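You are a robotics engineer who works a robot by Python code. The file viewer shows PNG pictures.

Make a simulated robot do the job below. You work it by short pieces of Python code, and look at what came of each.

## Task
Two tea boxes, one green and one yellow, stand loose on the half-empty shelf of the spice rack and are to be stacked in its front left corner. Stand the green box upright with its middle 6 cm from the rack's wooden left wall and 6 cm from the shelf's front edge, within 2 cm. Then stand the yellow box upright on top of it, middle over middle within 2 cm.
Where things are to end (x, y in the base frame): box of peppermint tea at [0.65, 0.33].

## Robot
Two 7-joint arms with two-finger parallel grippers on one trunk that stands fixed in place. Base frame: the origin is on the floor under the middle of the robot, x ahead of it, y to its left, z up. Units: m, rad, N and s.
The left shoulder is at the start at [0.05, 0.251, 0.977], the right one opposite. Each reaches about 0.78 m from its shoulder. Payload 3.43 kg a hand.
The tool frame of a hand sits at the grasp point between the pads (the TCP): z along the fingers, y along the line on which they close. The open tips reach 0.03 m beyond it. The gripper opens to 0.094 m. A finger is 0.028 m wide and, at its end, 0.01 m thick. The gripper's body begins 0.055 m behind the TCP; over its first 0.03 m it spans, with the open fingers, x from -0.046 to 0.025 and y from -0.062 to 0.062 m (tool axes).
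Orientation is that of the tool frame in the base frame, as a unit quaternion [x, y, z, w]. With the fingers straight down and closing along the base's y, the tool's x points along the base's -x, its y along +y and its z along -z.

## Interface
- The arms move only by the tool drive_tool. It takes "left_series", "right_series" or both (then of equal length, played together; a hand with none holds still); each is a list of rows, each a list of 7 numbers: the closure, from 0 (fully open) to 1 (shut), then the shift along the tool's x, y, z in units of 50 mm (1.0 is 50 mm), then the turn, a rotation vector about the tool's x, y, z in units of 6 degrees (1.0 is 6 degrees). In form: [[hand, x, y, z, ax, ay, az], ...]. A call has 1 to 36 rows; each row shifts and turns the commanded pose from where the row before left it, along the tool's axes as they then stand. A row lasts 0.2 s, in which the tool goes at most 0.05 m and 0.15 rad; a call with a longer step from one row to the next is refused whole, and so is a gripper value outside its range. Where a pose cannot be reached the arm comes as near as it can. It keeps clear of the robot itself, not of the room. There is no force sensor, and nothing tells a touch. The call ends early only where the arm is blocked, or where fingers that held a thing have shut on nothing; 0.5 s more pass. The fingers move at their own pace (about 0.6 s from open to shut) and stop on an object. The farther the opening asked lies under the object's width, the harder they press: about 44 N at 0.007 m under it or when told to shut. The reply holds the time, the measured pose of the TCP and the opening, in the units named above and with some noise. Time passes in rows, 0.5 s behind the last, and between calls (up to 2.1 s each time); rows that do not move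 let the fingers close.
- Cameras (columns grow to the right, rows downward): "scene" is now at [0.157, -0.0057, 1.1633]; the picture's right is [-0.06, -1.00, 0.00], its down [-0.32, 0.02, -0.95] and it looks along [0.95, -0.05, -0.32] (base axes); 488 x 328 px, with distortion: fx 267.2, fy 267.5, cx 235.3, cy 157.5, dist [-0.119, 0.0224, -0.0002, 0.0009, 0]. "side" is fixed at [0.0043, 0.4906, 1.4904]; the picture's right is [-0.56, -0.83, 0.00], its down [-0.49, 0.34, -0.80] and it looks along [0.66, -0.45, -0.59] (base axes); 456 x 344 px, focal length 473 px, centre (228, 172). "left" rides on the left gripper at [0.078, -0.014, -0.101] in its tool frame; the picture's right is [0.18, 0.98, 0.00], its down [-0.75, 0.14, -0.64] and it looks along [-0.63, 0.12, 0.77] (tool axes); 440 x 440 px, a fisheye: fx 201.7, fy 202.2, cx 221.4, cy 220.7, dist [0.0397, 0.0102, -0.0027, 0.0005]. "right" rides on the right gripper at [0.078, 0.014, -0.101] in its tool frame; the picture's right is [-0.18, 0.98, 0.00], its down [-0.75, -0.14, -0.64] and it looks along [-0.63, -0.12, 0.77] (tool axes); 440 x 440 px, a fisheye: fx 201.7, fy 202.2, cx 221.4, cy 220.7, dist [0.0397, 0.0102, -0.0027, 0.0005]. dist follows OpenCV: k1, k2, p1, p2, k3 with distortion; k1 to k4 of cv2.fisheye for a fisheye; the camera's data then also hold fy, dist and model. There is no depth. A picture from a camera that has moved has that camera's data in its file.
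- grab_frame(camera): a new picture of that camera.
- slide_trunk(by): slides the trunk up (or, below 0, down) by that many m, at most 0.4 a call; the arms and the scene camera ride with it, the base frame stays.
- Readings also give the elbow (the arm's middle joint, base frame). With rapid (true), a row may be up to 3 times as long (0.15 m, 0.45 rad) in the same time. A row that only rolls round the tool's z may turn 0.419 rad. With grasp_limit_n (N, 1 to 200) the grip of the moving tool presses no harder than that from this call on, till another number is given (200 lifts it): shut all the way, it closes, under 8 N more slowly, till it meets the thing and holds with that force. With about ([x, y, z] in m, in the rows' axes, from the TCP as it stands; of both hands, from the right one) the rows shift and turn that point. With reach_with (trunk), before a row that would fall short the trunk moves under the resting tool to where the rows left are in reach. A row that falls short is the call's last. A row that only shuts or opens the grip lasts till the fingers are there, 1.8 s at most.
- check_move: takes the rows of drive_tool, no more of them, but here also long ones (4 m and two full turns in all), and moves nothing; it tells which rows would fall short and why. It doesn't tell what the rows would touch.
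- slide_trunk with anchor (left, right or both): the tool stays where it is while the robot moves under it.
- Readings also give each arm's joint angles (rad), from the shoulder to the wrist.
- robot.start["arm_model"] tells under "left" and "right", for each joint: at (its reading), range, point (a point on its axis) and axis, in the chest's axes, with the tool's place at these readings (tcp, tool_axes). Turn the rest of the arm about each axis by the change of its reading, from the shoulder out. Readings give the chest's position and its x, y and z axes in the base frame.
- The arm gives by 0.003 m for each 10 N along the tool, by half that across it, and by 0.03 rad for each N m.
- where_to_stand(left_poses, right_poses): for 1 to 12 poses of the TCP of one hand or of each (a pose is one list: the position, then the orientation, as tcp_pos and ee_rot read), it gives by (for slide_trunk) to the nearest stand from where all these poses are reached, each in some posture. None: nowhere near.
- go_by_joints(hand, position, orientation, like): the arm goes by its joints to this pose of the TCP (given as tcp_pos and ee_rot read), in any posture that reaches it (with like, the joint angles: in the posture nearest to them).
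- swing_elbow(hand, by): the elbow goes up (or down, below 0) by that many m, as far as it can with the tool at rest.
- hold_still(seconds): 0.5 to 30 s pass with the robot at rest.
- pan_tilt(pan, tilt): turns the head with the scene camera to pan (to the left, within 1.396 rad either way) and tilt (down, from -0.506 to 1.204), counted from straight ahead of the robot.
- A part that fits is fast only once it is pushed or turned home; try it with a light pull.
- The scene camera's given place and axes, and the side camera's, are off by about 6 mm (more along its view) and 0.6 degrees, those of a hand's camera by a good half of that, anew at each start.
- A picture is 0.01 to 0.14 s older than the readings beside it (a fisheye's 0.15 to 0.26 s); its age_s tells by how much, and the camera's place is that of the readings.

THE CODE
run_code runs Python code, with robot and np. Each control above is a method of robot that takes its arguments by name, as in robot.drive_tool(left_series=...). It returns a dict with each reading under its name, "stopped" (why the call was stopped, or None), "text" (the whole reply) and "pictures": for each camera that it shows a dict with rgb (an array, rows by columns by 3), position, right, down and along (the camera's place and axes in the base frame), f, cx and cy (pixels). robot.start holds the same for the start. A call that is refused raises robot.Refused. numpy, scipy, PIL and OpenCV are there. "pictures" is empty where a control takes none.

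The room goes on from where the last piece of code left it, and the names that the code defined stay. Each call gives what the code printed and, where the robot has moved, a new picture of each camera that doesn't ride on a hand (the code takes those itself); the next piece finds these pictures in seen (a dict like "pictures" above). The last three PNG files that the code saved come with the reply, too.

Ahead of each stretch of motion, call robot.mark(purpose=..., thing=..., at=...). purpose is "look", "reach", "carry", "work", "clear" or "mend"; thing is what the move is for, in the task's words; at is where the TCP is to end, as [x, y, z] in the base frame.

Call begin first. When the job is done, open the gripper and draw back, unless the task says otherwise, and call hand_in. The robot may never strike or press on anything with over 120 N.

Request:
begin()

```text
The code runs in /workdir/runs/start0.
t: 0.0
left_tcp_pos: [0.4763, 0.2519, 1.0869]
left_ee_rot: [-0.001, 1.0, 0.0, 0.0]
left_width: 0.0941
left_joint angles: [2.269, 0.531, -1.74, 1.091, -1.108, 2.011, -2.527]
left_elbow: [0.2582, 0.3831, 1.1465]
right_tcp_pos: [0.456, -0.0924, 1.1189]
right_ee_rot: [0.001, 1.0, -0.001, 0.0]
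right_width: 0.094
right_joint angles: [2.318, 0.126, -1.71, 0.86, -0.956, 2.011, -2.318]
right_elbow: [0.2697, -0.2698, 1.1799]
trunk travel left (down, up): [-0.192, 0.239]
chest position: [-0.0007, 0.0001, 0.9776]
chest axes: [[1.0, 0.0, 0.0], [0.0, 1.0, 0.0], [0.0, 0.0, 1.0]]
head pan, tilt: [-0.058, 0.323]
at 0 s; pictures: scene, side
```

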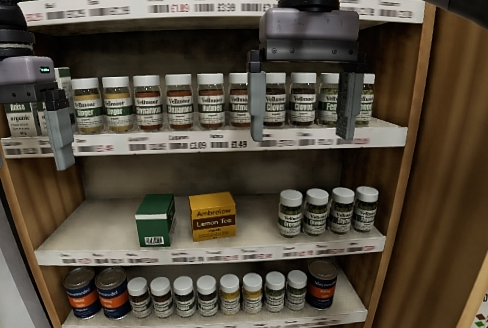

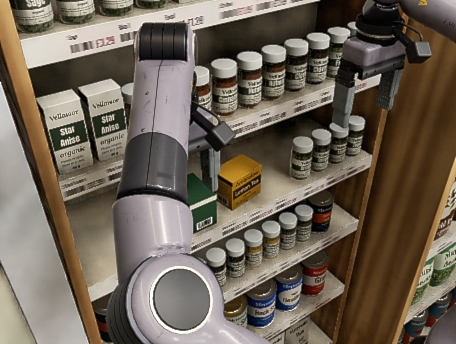

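```python
import numpy as np, cv2, json
from PIL import Image
S=robot.start
print(S.keys())
print(S['arm_model'])
P={}
for c in ['scene','side','left','right']:
    r=robot.grab_frame(camera=c)
    P[c]=r['pictures'][c]
    print(c,{k:v for k,v in P[c].items() if k!='rgb'})
def up(p,name,s=3,box=None):
    im=Image.fromarray(p['rgb'] if isinstance(p,dict) else p)
    if box: im=im.crop(box)
    im.resize((im.width*s,im.height*s),Image.BICUBIC).save(name)
up(P['scene'],'scene.png');up(P['side'],'side.png');up(P['left'],'left.png',2)
```

```text
dict_keys(['stopped', 'text', 't', 'left_tcp_pos', 'left_ee_rot', 'left_width', 'left_joint angles', 'left_elbow', 'right_tcp_pos', 'right_ee_rot', 'right_width', 'right_joint angles', 'right_elbow', 'trunk travel left (down, up)', 'chest position', 'chest axes', 'head pan, tilt', 'pictures', 'arm_model'])
{'left': {'at': [2.26875, 0.53058, -1.74009, 1.0917, -1.10828, 2.00992, -2.52689], 'range': [[-1.15192, 2.96706], [-0.40143, 2.56563], [-2.56563, 2.56563], [0.03491, 2.51327], [-2.86234, 2.86234], [-2.00713, 2.00713], [-3.00197, 3.00197]], 'point': [[0.05, 0.1867, 0.0], [0.05, 0.2511, 0.0], [0.109, 0.2963, 0.0495], [0.2565, 0.3847, 0.1688], [0.3319, 0.3535, 0.2161], [0.4767, 0.2514, 0.2994], [0.4768, 0.2514, 0.2444]], 'axis': [[0.0, -1.0, 0.0], [-0.6427, 0.0, 0.7661], [-0.6608, -0.506, -0.5543], [0.5682, 0.1454, -0.81], [-0.7398, 0.5212, -0.4254], [0.5759, 0.8175, -0.0001], [-0.0002, 0.0002, 1.0]], 'slides': [False, False, False, False, False, False, False], 'tcp': [0.4768, 0.2514, 0.1094], 'tool_axes': [[-1.0, -0.0009, -0.0002], [-0.0009, 1.0, -0.0002], [0.0002, -0.0002, -1.0]]}, 'right': {'at': [2.3171, 0.12531, -1.70972, 0.8601, -0.95557, 2.00992, -2.31815], 'range': [[-1.15192, 2.96706], [-0.40143, 2.56563], [-2.56563, 2.56563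], [0.03491, 2.51327], [-2.86234, 2.86234], [-2.00713, 2.00713], [-3.00197, 3.00197]], 'point': [[0.05, -0.1867, 0.0], [0.05, -0.2511, 0.0], [0.115, -0.2623, 0.0601], [0.2705, -0.2687, 0.2001], [0.3358, -0.2223, 0.2498], [0.4563, -0.0924, 0.3333], [0.4563, -0.0924, 0.2783]], 'axis': [[0.0, -1.0, 0.0], [0.679, 0.0, -0.7342], [0.7284, -0.125, 0.6737], [-0.6597, 0.1373, 0.7388], [0.6153, 0.6632, 0.4262], [-0.7331, 0.6801, 0.0001], [0.0007, 0.0009, -1.0]], 'slides': [False, False, False, False, False, False, False], 'tcp': [0.4564, -0.0923, 0.1433], 'tool_axes': [[-1.0, 0.0006, -0.0007], [0.0006, 1.0, 0.0009], [0.0007, 0.0009, -1.0]]}}
scene {'position': array([ 0.157 , -0.0057,  1.1633]), 'right': array([-0.0576, -0.9983,  0.    ]), 'down': array([-0.3175,  0.0183, -0.9481]), 'along': array([ 0.9465, -0.0546, -0.3181]), 'f': 267.2, 'cx': 235.3, 'cy': 157.5, 'fy': 267.5, 'dist': array([-0.119 ,  0.0224, -0.0002,  0.0009,  0.    ]), 'model': 'radial', 'age_s': 0.044}
side {'position': array([0.0043, 0.4906, 1.4904]), 'right': array([-0.5635, -0.8261,  0.    ]), 'down': array([-0.4913,  0.3351, -0.804 ]), 'along': array([ 0.6642, -0.453 , -0.5946]), 'f': 472.6, 'cx': 228.0, 'cy': 172.0, 'age_s': 0.096}
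left {'position': array([0.4005, 0.2353, 1.1867]), 'right': array([-0.1842,  0.9828, -0.0018]), 'down': array([0.7526, 0.1423, 0.6429]), 'along': array([ 0.6322,  0.1171, -0.7659]), 'f': 201.7, 'cx': 221.4, 'cy': 220.7, 'fy': 202.2, 'dist': array([ 0.0397,  0.0102, -0.0027,  0.0005]), 'model': 'fisheye', 'age_s': 0.227}
right {'position': array([ 0.3806, -0.0794,  1.2201]), 'right': array([0.1837, 0.983 , 0.0022]), 'down': array([ 0.7536, -0.1422,  0.6418]), 'along': array([ 0.6312, -0.1163, -0.7669]), 'f': 201.7, 'cx': 221.4, 'cy': 220.7, 'fy': 202.2, 'dist': array([ 0.0397,  0.0102, -0.0027,  0.0005]), 'model': 'fisheye', 'age_s': 0.197}
at 0 s; pictures: scene.png, side.png, left.png
```

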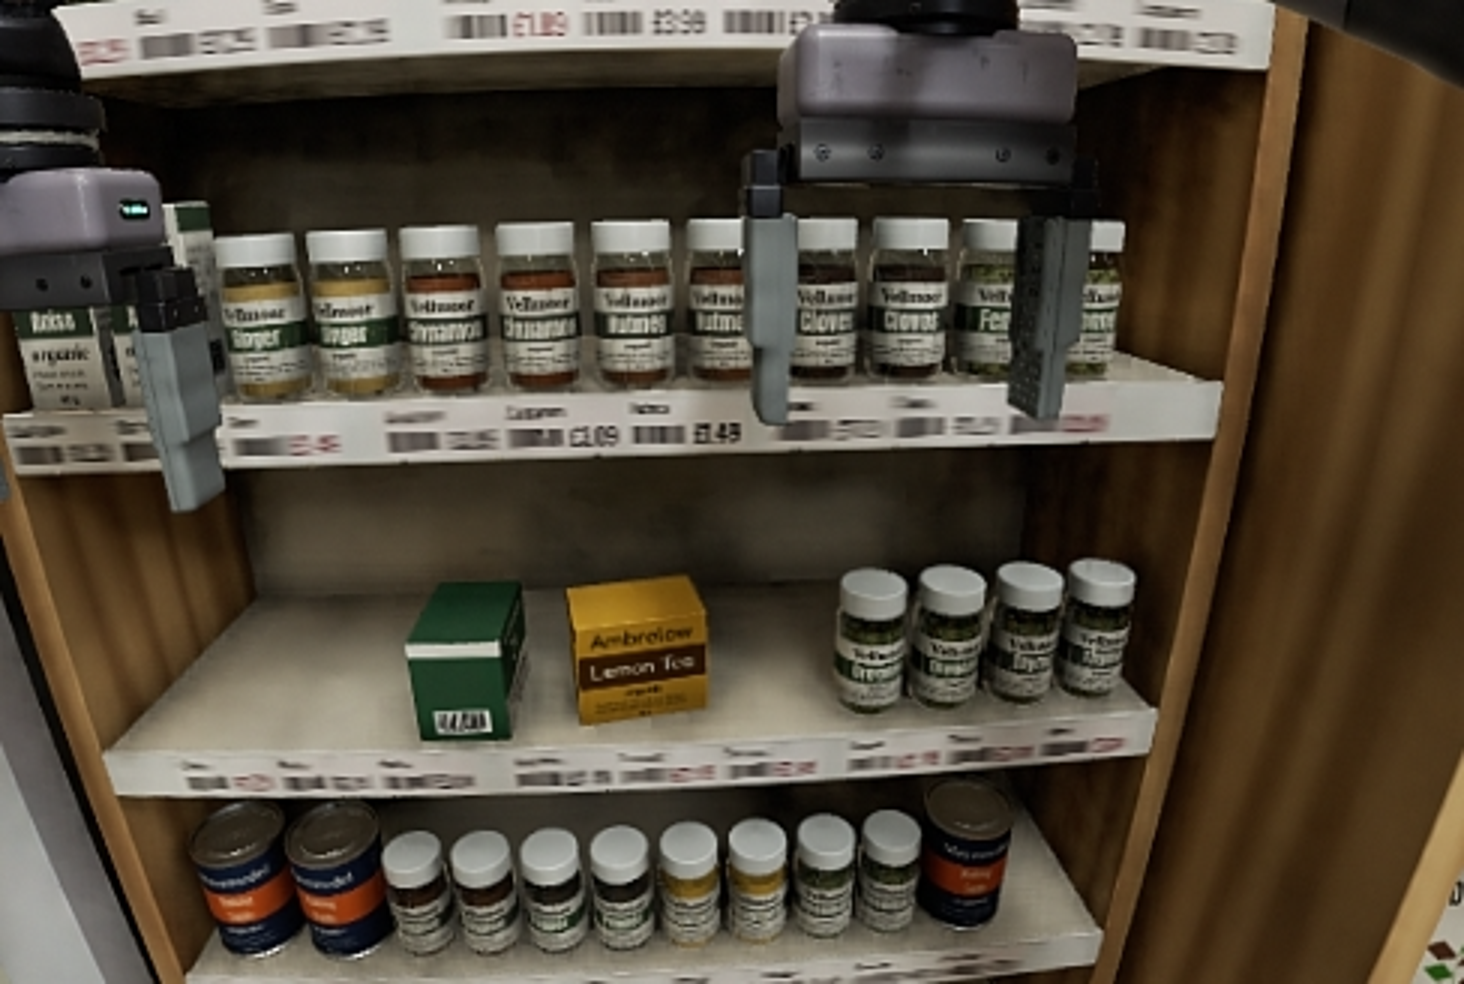

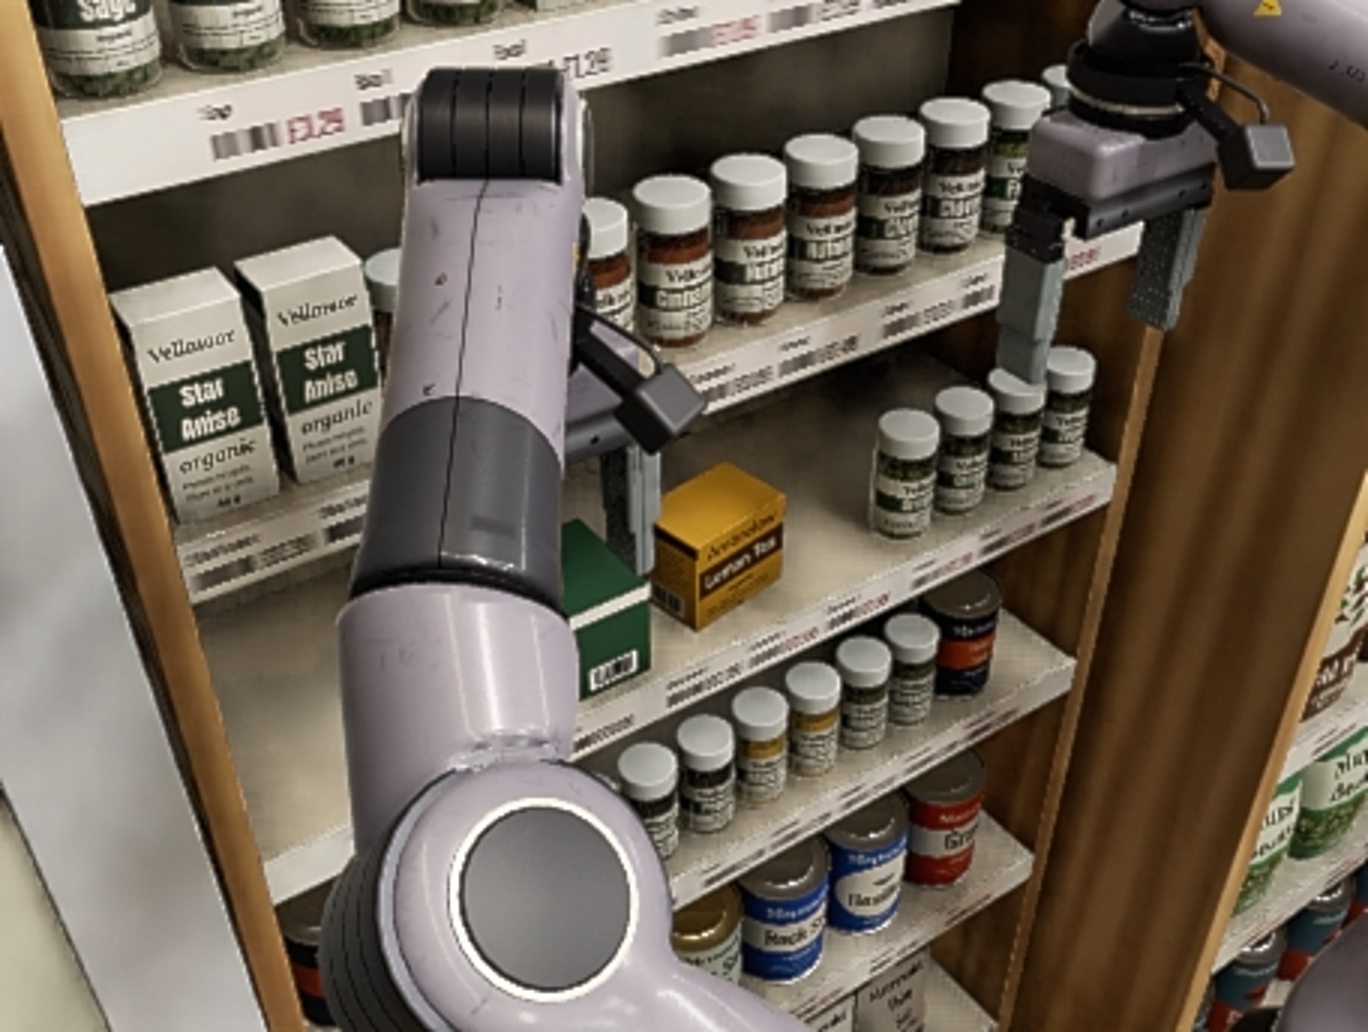

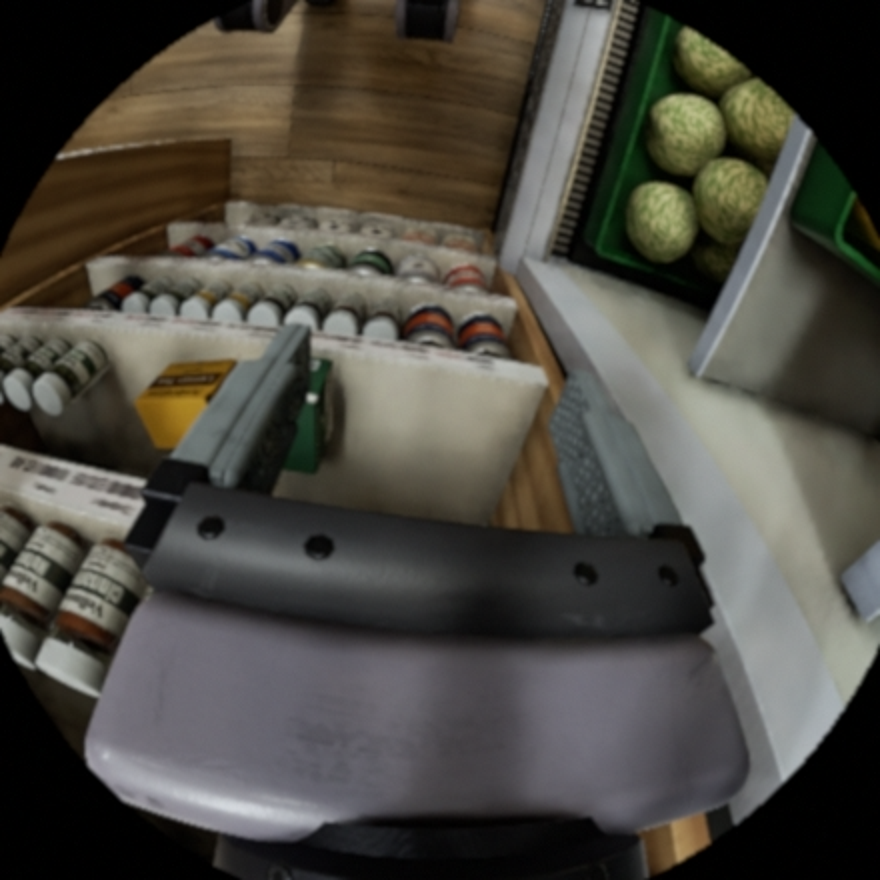

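```python
from PIL import ImageDraw
from scipy.spatial.transform import Rotation as R
def grab(c,n=6):
    fs=[robot.grab_frame(camera=c)['pictures'][c] for _ in range(n)]
    p=dict(fs[-1]); p['rgb']=np.mean([f['rgb'] for f in fs],0).round().astype(np.uint8)
    for k in ['position','right','down','along']: p[k]=np.mean([f[k] for f in fs],0)
    return p
def KK(p): return np.array([[p['f'],0,p['cx']],[0,p.get('fy',p['f']),p['cy']],[0,0,1.]])
def RR(p): return np.array([p['right'],p['down'],p['along']]).T
def ray(p,uv):
    a=np.array([[uv]],float)
    if p.get('model')=='fisheye': n=cv2.fisheye.undistortPoints(a,KK(p),np.array(p['dist']))[0,0]
    elif 'dist' in p: n=cv2.undistortPointsIter(a,KK(p),np.array(p['dist']),None,None,(3,100,1e-9))[0,0]
    else: n=cv2.undistortPoints(a,KK(p),None)[0,0]
    d=RR(p)@np.array([n[0],n[1],1]); return np.array(p['position']),d/np.linalg.norm(d)
def proj(p,X):
    X=np.atleast_2d(np.array(X,float)); Y=(X-p['position'])@RR(p)
    if p.get('model')=='fisheye':
        r=np.hypot(Y[:,0],Y[:,1]);th=np.arctan2(r,Y[:,2]);k=p['dist']
        td=th*(1+k[0]*th**2+k[1]*th**4+k[2]*th**6+k[3]*th**8)
        return np.c_[p['f']*td*Y[:,0]/r+p['cx'],p['fy']*td*Y[:,1]/r+p['cy']]
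    return cv2.projectPoints(Y,np.zeros(3),np.zeros(3),KK(p),np.array(p.get('dist',np.zeros(5))))[0][:,0]
def tri(*obs):
    A=np.zeros((3,3));b=np.zeros(3);rs=[]
    for p,uv in obs:
        o,d=ray(p,uv);M=np.eye(3)-np.outer(d,d);A+=M;b+=M@o;rs.append((o,M))
    X=np.linalg.solve(A,b);return X.round(4),[round(float(np.linalg.norm(M@(X-o))),4) for o,M in rs]
def onplane(p,uv,ax,v):
    o,d=ray(p,uv);return (o+d*(v-o[ax])/d[ax]).round(4)
def zoom(p,name,box,s=8,gain=1.0,pts=None,lines=None,step=10):
    a=(255*(p['rgb']/255.)**(1/gain)).astype(np.uint8)
    im=Image.fromarray(a).crop(box);im=im.resize((im.width*s,im.height*s),Image.BICUBIC);d=ImageDraw.Draw(im)
    T=lambda u,v:((u-box[0]+.5)*s,(v-box[1]+.5)*s)
    for u in range(-(-box[0]//step)*step,box[2],step):
        x=T(u,0)[0];d.line([(x,0),(x,8)],fill='cyan');d.text((x+2,8),str(u),fill='cyan')
        for v in range(-(-box[1]//step)*step,box[3],step):
            y=T(u,v)[1];d.ellipse([x-1,y-1,x+1,y+1],fill='cyan')
    for v in range(-(-box[1]//step)*step,box[3],step):
        y=T(0,v)[1];d.line([(0,y),(8,y)],fill='cyan');d.text((10,y-5),str(v),fill='cyan')
    if pts is not None:
        for u,v in proj(p,pts):
            x,y=T(u,v);d.ellipse([x-3,y-3,x+3,y+3],outline='red')
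    if lines is not None:
        for A,B in lines:
            q=proj(p,np.linspace(A,B,12));d.line([T(*x) for x in q],fill='red')
    im.save(name)
for c in P: P[c]=grab(c)
P0=dict(P)
zoom(P['scene'],'a.png',(120,180,250,265),10,1.4)
zoom(P['side'],'b.png',(170,140,290,260),9,1.4)
zoom(P['right'],'c.png',(0,0,440,440),3,1.3,step=20)
```

```text
at 0 s; pictures: a.png, b.png, c.png
```

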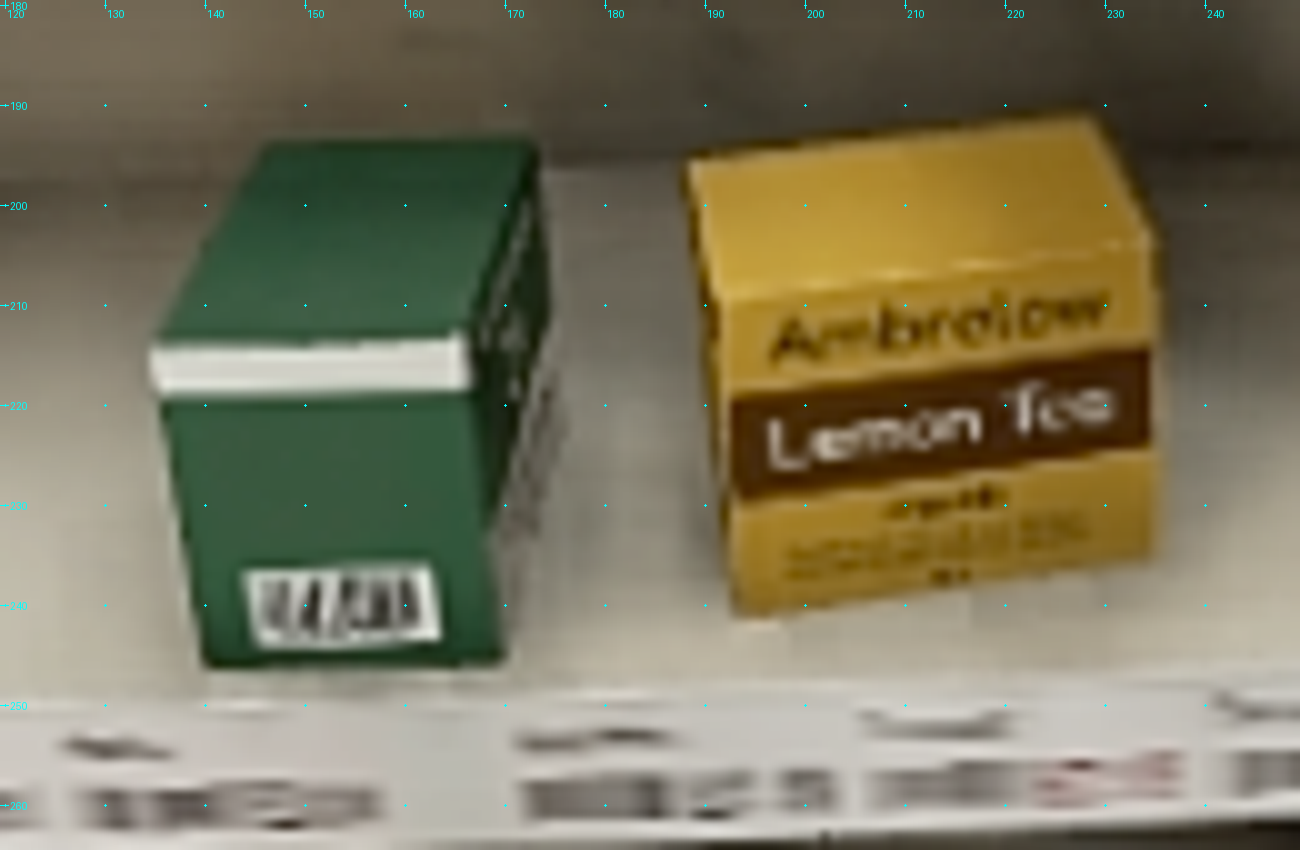

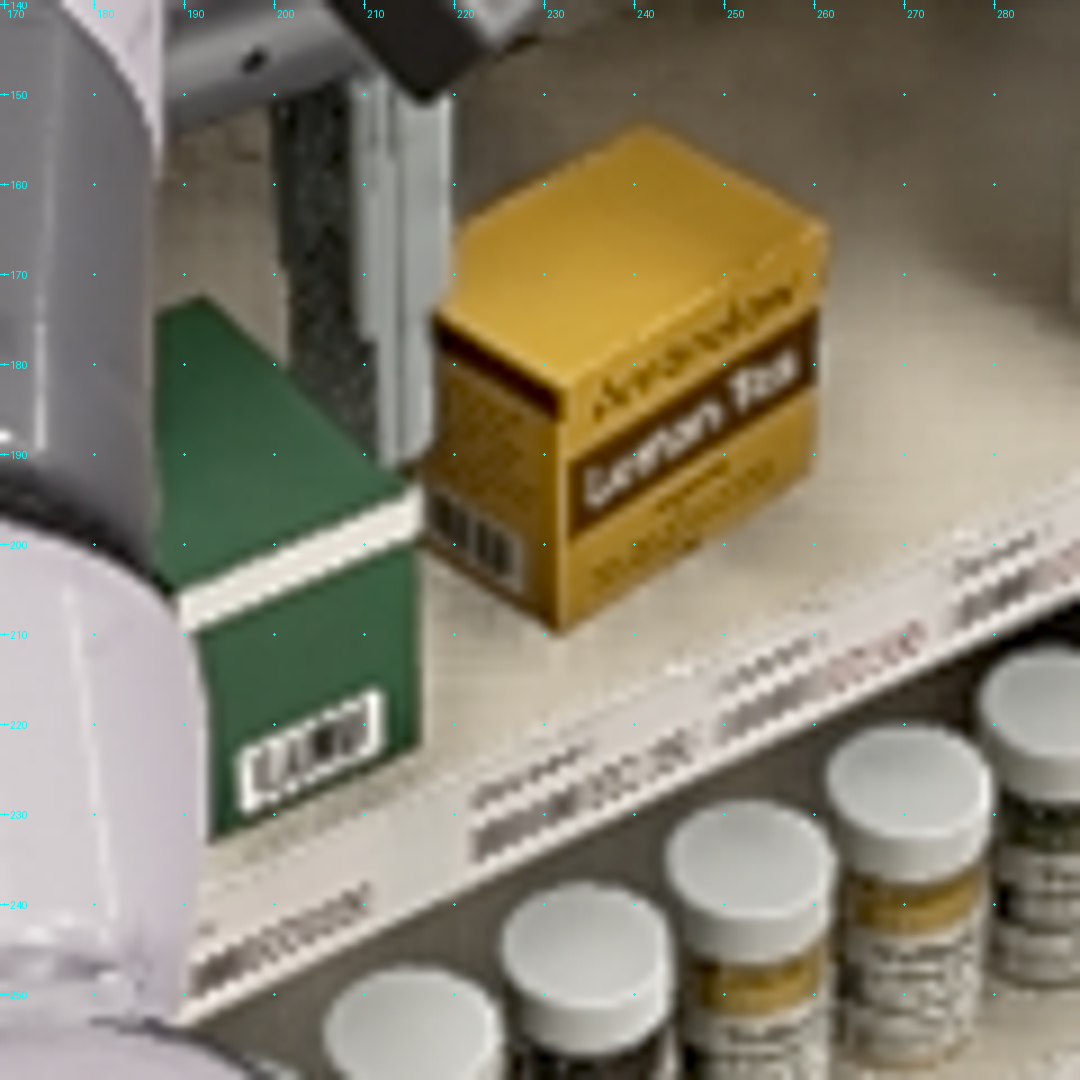

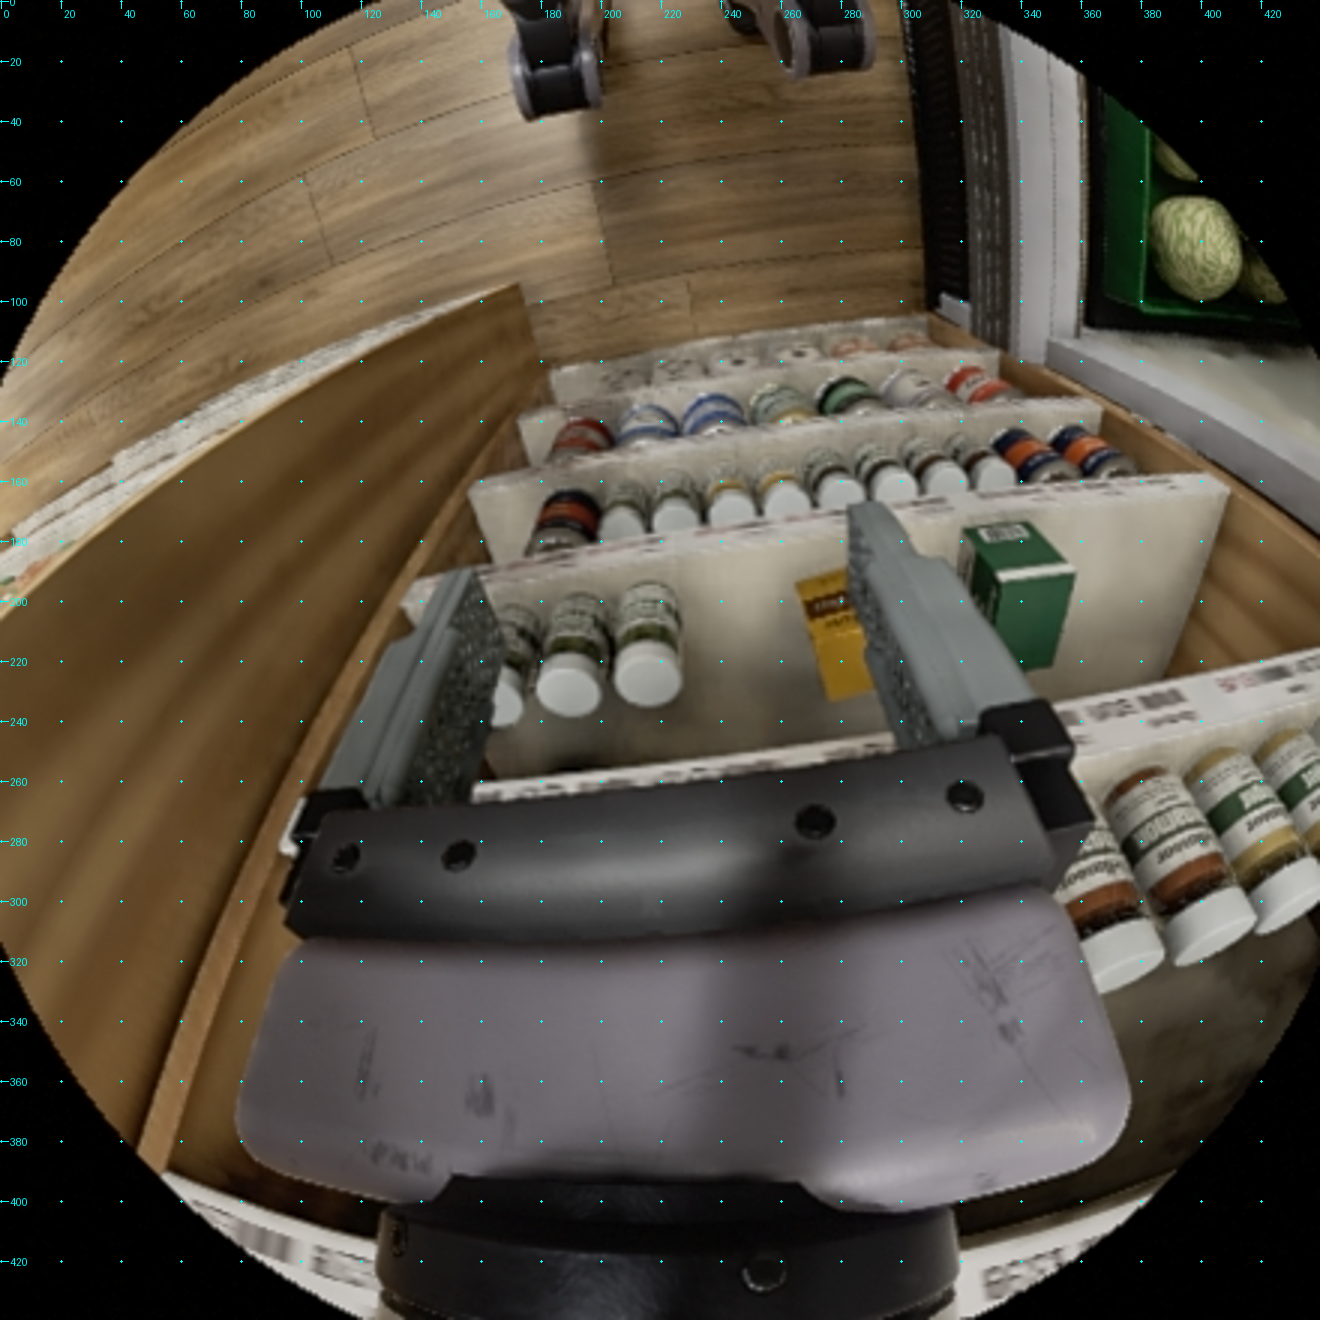

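```python
sc,sd,lf,rt=P['scene'],P['side'],P['left'],P['right']
for n,a,b in [('G top FR',(166.3,213),(216.7,192.7)),('G bot FR',(170.3,245.7),(216.3,222.5)),('G top BR',(173.3,193.3),(192.2,172.3)),
 ('Y top FL',(191.5,209.3),(232,182.5)),('Y top FR',(235,203.5),(261.5,164.7)),('Y top BR',(229,191),(241.3,153.3)),('Y bot FL',(193,241.3),(231.7,210)),('Y bot FR',(235.2,235.2),(259.5,192)),
 ('shelf FR top',(385.5,236.5),(371.5,155)),('shelf FR bot',(383,250.5),(370,166)),('upper FR top',(407,127),(380.5,74)),('upper FR bot',(404.5,146),(379,85))]:
    print(n,tri((sc,a),(sd,b)))
zoom(rt,'a.png',(250,140,440,260),7,1.3)
zoom(lf,'b.png',(50,140,300,280),6,1.3)
zoom(sc,'c.png',(0,120,130,280),7,1.3)
```

```text
G top FR (array([0.615, 0.101, 0.901]), [0.0025, 0.0025])
G bot FR (array([0.6178, 0.1014, 0.8211]), [0.0014, 0.0014])
G top BR (array([0.707 , 0.1027, 0.897 ]), [0.0013, 0.0013])
Y top FL (array([0.6298, 0.0541, 0.8983]), [0.0011, 0.0011])
Y top FR (array([ 0.6449, -0.0333,  0.8999]), [0.0002, 0.0002])
Y top BR (array([ 0.7051, -0.0231,  0.8996]), [0.0001, 0.0001])
Y bot FL (array([0.6285, 0.0551, 0.824 ]), [0.0022, 0.0022])
Y bot FR (array([ 0.6478, -0.0341,  0.8214]), [0.001, 0.001])
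shelf FR top (array([ 0.6123, -0.3618,  0.819 ]), [0.0018, 0.0018])
shelf FR bot (array([ 0.6114, -0.3641,  0.7832]), [0.0006, 0.0006])
upper FR top (array([ 0.6068, -0.3398,  1.0563]), [0.0155, 0.0155])
upper FR bot (array([ 0.6223, -0.3584,  1.0165]), [0.0119, 0.0119])
at 0 s; pictures: a.png, b.png, c.png
```

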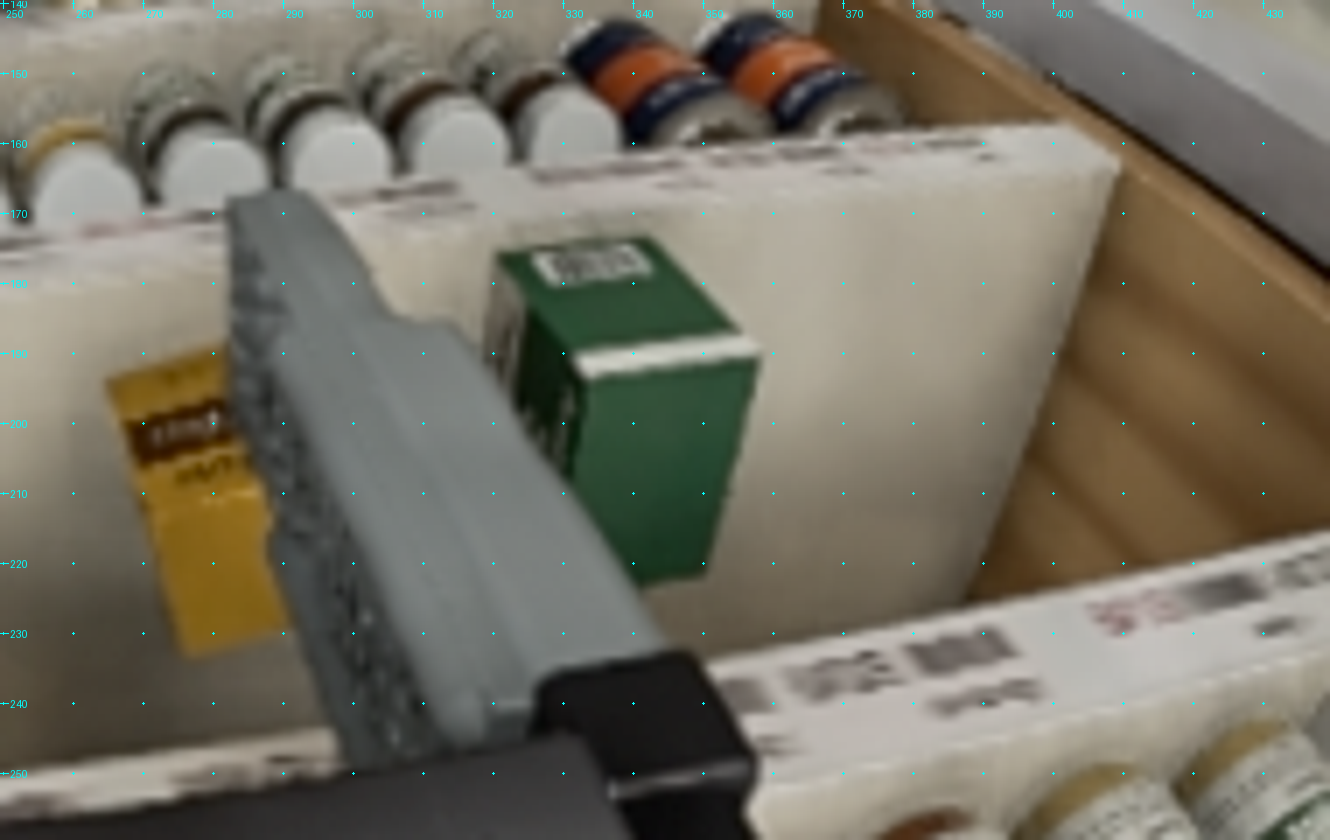

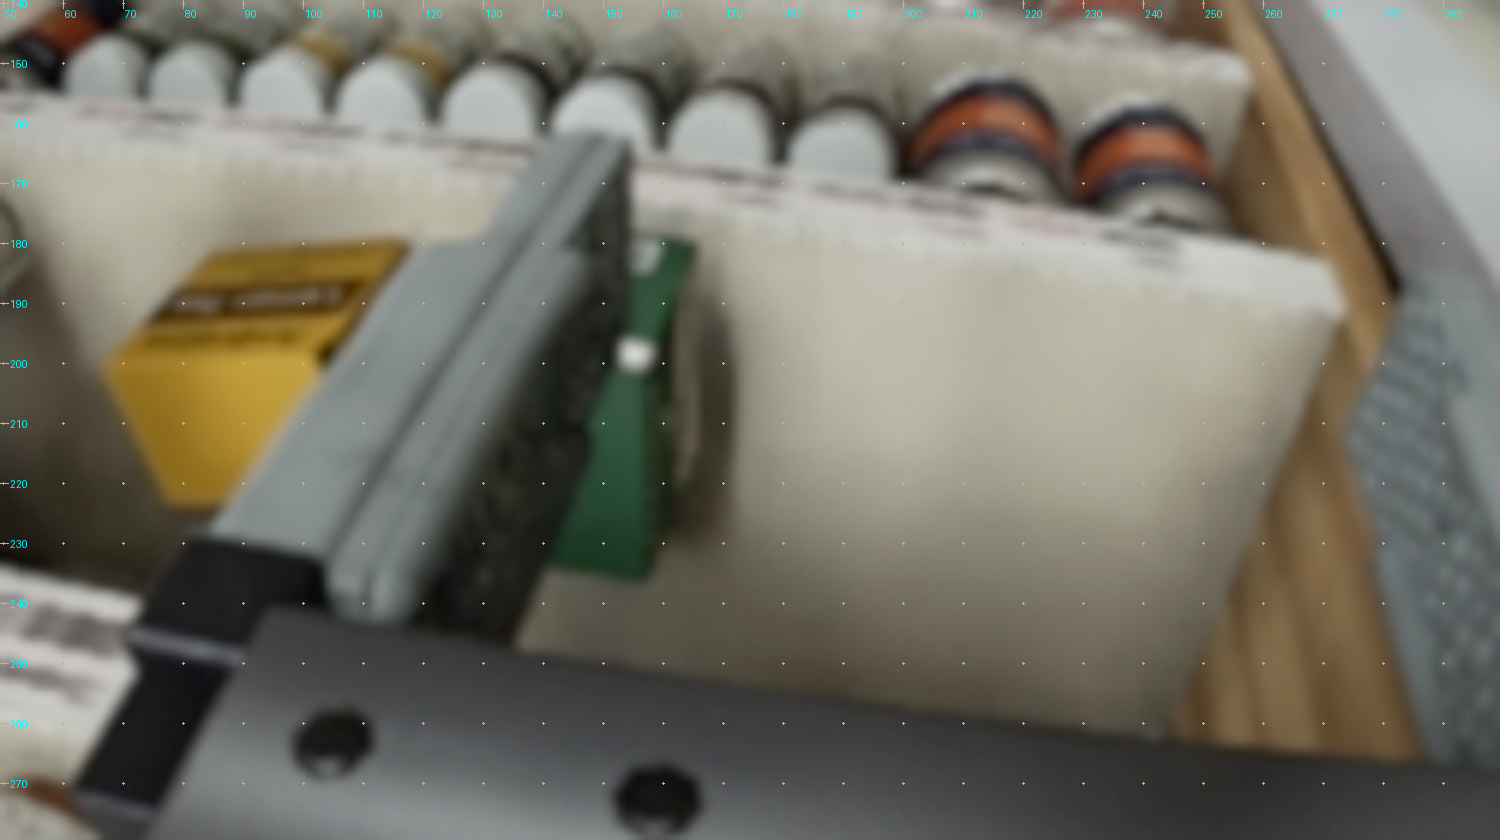

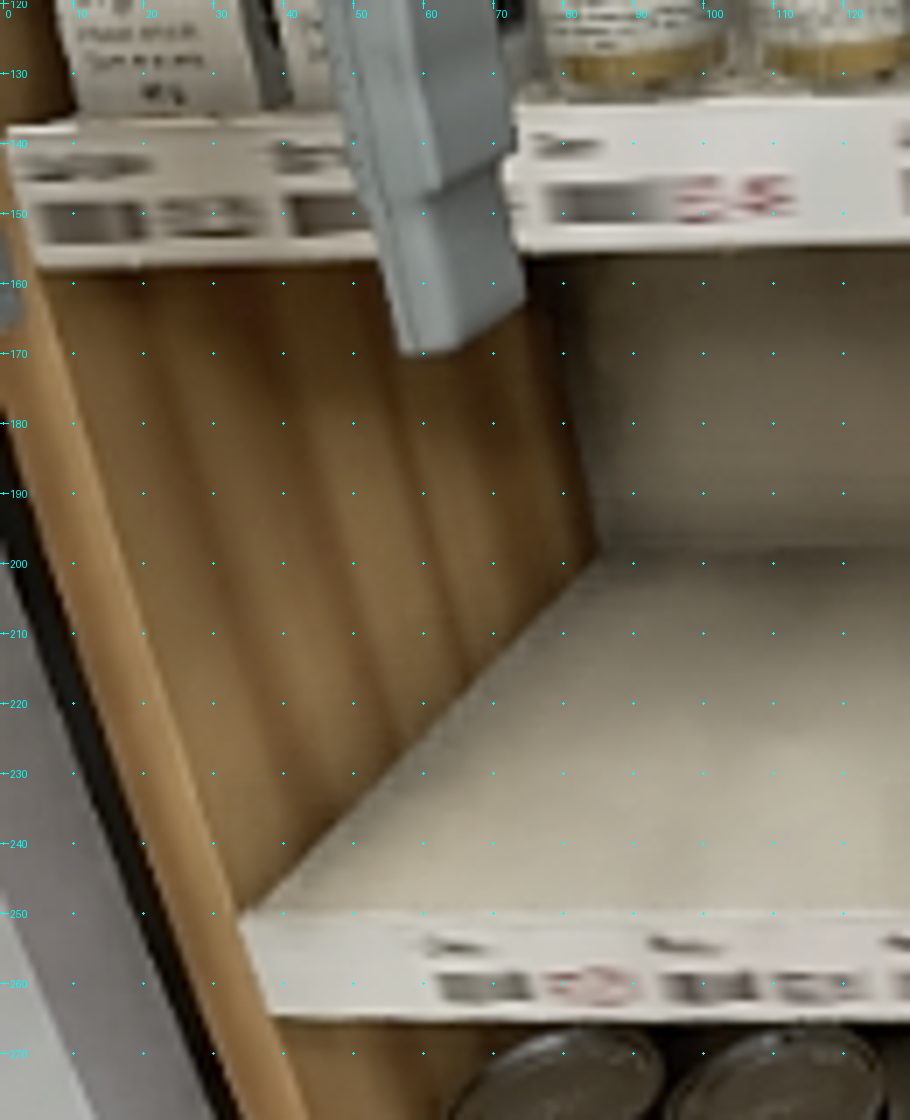

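```python
from scipy.optimize import least_squares
def adj(p,e):
    q=dict(p);Rm=R.from_rotvec(e[3:6]).as_matrix()@RR(p)
    q['position']=p['position']+e[:3];q['right'],q['down'],q['along']=Rm.T;return q
def corner(b,z0,sx,sy,top):
    x,y,a,dx,dy,h=b
    return np.array([x+np.cos(a)*sx*dx/2-np.sin(a)*sy*dy/2,y+np.sin(a)*sx*dx/2+np.cos(a)*sy*dy/2,z0+top*h])
# obs: cam, object, (sx front=-1, sy left=+1, top), uv
OBS=[('scene','G',(-1,-1,1),(166.3,213)),('scene','G',(-1,-1,0),(170.3,245.7)),('scene','G',(1,-1,1),(173.3,193.3)),('scene','G',(1,1,1),(146,193.8)),('scene','G',(-1,1,1),(134.3,214)),('scene','G',(-1,1,0),(139.8,246.3)),
('side','G',(-1,-1,1),(216.7,192.7)),('side','G',(-1,-1,0),(216.3,222.5)),('side','G',(1,-1,1),(192.2,172.3)),
('right','G',(-1,-1,0),(320.3,175.6)),('right','G',(-1,1,0),(342.3,173.3)),('right','G',(-1,1,1),(358.3,190.3)),('right','G',(-1,-1,1),(333.3,193.3)),('right','G',(1,1,1),(350.3,221.7)),
('left','G',(-1,1,0),(165.3,179.7)),('left','G',(1,1,1),(157.3,236.3)),('left','G',(-1,1,1),(158.3,201.3)),
('scene','Y',(-1,1,1),(191.5,209.3)),('scene','Y',(-1,-1,1),(235,203.5)),('scene','Y',(1,-1,1),(229,191)),('scene','Y',(1,1,1),(188,195.5)),('scene','Y',(-1,1,0),(193,241.3)),('scene','Y',(-1,-1,0),(235.2,235.2)),
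('side','Y',(-1,1,1),(232,182.5)),('side','Y',(-1,-1,1),(261.5,164.7)),('side','Y',(1,-1,1),(241.3,153.3)),('side','Y',(-1,1,0),(231.7,210)),('side','Y',(-1,-1,0),(259.5,192)),
('right','Y',(-1,-1,0),(264.7,194)),('right','Y',(1,-1,1),(275.7,233.3)),('right','Y',(-1,-1,1),(270.5,212.7)),
('left','Y',(-1,1,0),(117.7,179.3)),('left','Y',(-1,-1,0),(84.5,181.7)),('left','Y',(-1,-1,1),(66.7,199.7)),('left','Y',(1,-1,1),(77.3,224)),
('scene','S','FLt',(33.7,250.3)),('scene','S','FLb',(38.7,264.7)),('scene','S','BL',(85.3,198)),('scene','S','FRt',(385.5,236.5)),('scene','S','FRb',(383,250.5)),
('scene','S','ULt',(0.7,137.7)),('scene','S','ULb',(5,157.8)),('scene','S','URt',(407,127)),('scene','S','URb',(404.5,146)),
('side','S','FRt',(371.5,155)),('side','S','FRb',(370,166)),
('right','S','FLt',(409.5,163)),('right','S','FLb',(401.5,157)),('left','S','FLt',(274,192.3)),('left','S','FLb',(270.5,183)),
]
def spt(s,k):
    x,y,a,z,W,D,lip,pitch=s
    u=np.array([np.cos(a),np.sin(a),0]);v=np.array([-np.sin(a),np.cos(a),0]);o=np.array([x,y,z]);Z=np.array([0,0,1.])
    if k=='BL': return o+D*u
    return o-(k[1]=='R')*W*v+(k[0]=='U')*pitch*Z-(k[2]=='b')*lip*Z
cams=['scene','side','left','right']
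def res(x,pr=False):
    G,Y,s=x[:6],x[6:12],x[12:20];E=x[20:].reshape(4,6)
    C={c:adj(P0[c],e) for c,e in zip(cams,E)};r=[]
    for c,o,k,uv in OBS:
        X=spt(s,k) if o=='S' else corner(G if o=='G' else Y,s[3],*k)
        d=proj(C[c],X)[0]-uv;r+=list(d/0.5)
        if pr and np.abs(d).max()>.8:print(c,o,k,d.round(1))
    for i,e in enumerate(E):
        f=1 if i<2 else .55
        r+=list(e[:3]/(.004*f))+list(e[3:]/(.007*f))
    return np.array(r)
x0=np.r_[.66,.13,0,.09,.06,.078, .667,.015,.17,.06,.09,.078, .59,.38,.02,.82,.74,.2,.035,.23,np.zeros(24)]
f=least_squares(res,x0,loss='soft_l1',x_scale=.01);res(f.x,True)
sg=np.sqrt(np.diag(np.linalg.inv(f.jac.T@f.jac)))
np.set_printoptions(suppress=True,precision=4,linewidth=150)
G0,Y0,SH=f.x[:6],f.x[6:12],f.x[12:20];E0=f.x[20:].reshape(4,6)
print(G0,sg[:6]);print(Y0,sg[6:12]);print(SH,sg[12:20]);print(E0)
```

```text
side G (-1, -1, 1) [-0.5  1.1]
side G (1, -1, 1) [ 1.1 -0.3]
right G (-1, -1, 0) [-0.8  0.1]
left G (-1, 1, 0) [1.  0.2]
left G (-1, 1, 1) [-1.5 -0.2]
side S FRb [-0.8  0.6]
[ 0.6495  0.1341 -0.0004  0.0862  0.0602  0.0741] [0.0037 0.0022 0.0088 0.0014 0.001  0.001 ]
[0.6562 0.0201 0.1728 0.0598 0.0877 0.074 ] [0.0038 0.0023 0.0094 0.0013 0.001  0.001 ]
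[0.5936 0.3832 0.0021 0.8359 0.7262 0.2384 0.0359 0.2331] [0.0035 0.0035 0.0038 0.0042 0.0063 0.0033 0.0008 0.0022]
[[ 0.0007  0.0024  0.0003  0.0107 -0.0079 -0.0025]
 [ 0.0007 -0.0022 -0.001  -0.0007 -0.0005 -0.002 ]
 [ 0.0016  0.0015 -0.0022  0.0023  0.0001  0.002 ]
 [-0.0026 -0.0016  0.0028 -0.0001  0.0008  0.0009]]
at 0 s; pictures: none, as the robot has not moved
```

```python
C={c:adj(P0[c],e) for c,e in zip(cams,E0)}
print('fridge corner',tri((C['left'],(262,130)),(C['right'],(349,113))))
for x in (.55,.6,.65): print('fridge shelf',onplane(C['left'],(348,186),0,x))
print('wall front', onplane(C['left'],(279,195),2,SH[3]), onplane(C['scene'],(24,250),2,SH[3]))
def ori(yaw,pitch,roll=0):
    # fingers point along yaw (deg, left +), pitched down by pitch; camera under the hand
    base=R.from_matrix(np.array([[0,0,-1],[0,1,0],[1,0,0]]).T)
    return R.from_euler('z',yaw,degrees=True)*R.from_euler('y',pitch,degrees=True)*base*R.from_euler('z',roll,degrees=True)
print(ori(0,90).as_quat(), ori(0,20).as_matrix())
AM=S['arm_model']['left']
def fk(q,chest=np.array(S['chest position'])):
    Rt=np.eye(3);t=np.zeros(3);pts=[]
    for i in range(7):
        p=np.array(AM['point'][i]);a=np.array(AM['axis'][i]);a=a/np.linalg.norm(a)
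        pts.append(Rt@p+t+chest)
        Ri=R.from_rotvec(a*(q[i]-AM['at'][i])).as_matrix()
        t=Rt@(p-Ri@p)+t;Rt=Rt@Ri
    return Rt@np.array(AM['tcp'])+t+chest,Rt@np.array(AM['tool_axes']).T,np.array(pts)
def rows_from(p0,r0,poses):
    rows=[];p=np.array(p0,float);r=r0
    for g,p1,r1 in poses:
        rows.append([float(g)]+list(r.inv().apply(np.array(p1)-p)/.05)+list((r.inv()*r1).as_rotvec()/np.radians(6)))
        p=np.array(p1,float);r=r1
    return [[float(v) for v in w] for w in rows]
p0=np.array(S['left_tcp_pos']);r0=R.from_quat(S['left_ee_rot'])
for pit in (10,20):
    ps=[(0,[.53,.134,.90],ori(0,pit)),(0,[.64,.134,.878],ori(0,pit)),(0,[.64,.32,.885],ori(0,pit)),(0,[.54,.32,.885],ori(0,pit)),(0,[.55,.0,.885],ori(10,pit)),(0,[.65,.02,.878],ori(10,pit)),(0,[.64,.32,.96],ori(0,pit))]
    r=robot.check_move(left_series=rows_from(p0,r0,ps));print(r['text'])
    print(robot.where_to_stand(left_poses=[list(p)+list(o.as_quat()) for g,p,o in ps])['text'])
```

```text
fridge corner (array([0.5599, 0.4216, 0.4319]), [0.0017, 0.0017])
fridge shelf [0.55   0.5727 0.8087]
fridge shelf [0.6    0.6862 0.6817]
fridge shelf [0.65   0.7998 0.5547]
wall front [0.5985 0.397  0.8359] [0.5941 0.4053 0.8359]
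[0. 1. 0. 0.] [[-0.342   0.      0.9397]
 [ 0.      1.      0.    ]
 [-0.9397  0.     -0.342 ]]
left hand would fall short: row 3, 4, 5, 7 (row 3: joint 3, 5 at its end (1 is at the shoulder); short by 0.173 m and 0.017 rad; another posture of the arm reaches the last pose; with reach_with the robot looks for a place from which the rows are in reach)
by: 0.0
every row is in reach
by: 0.0
at 0 s; pictures: scene, side
```

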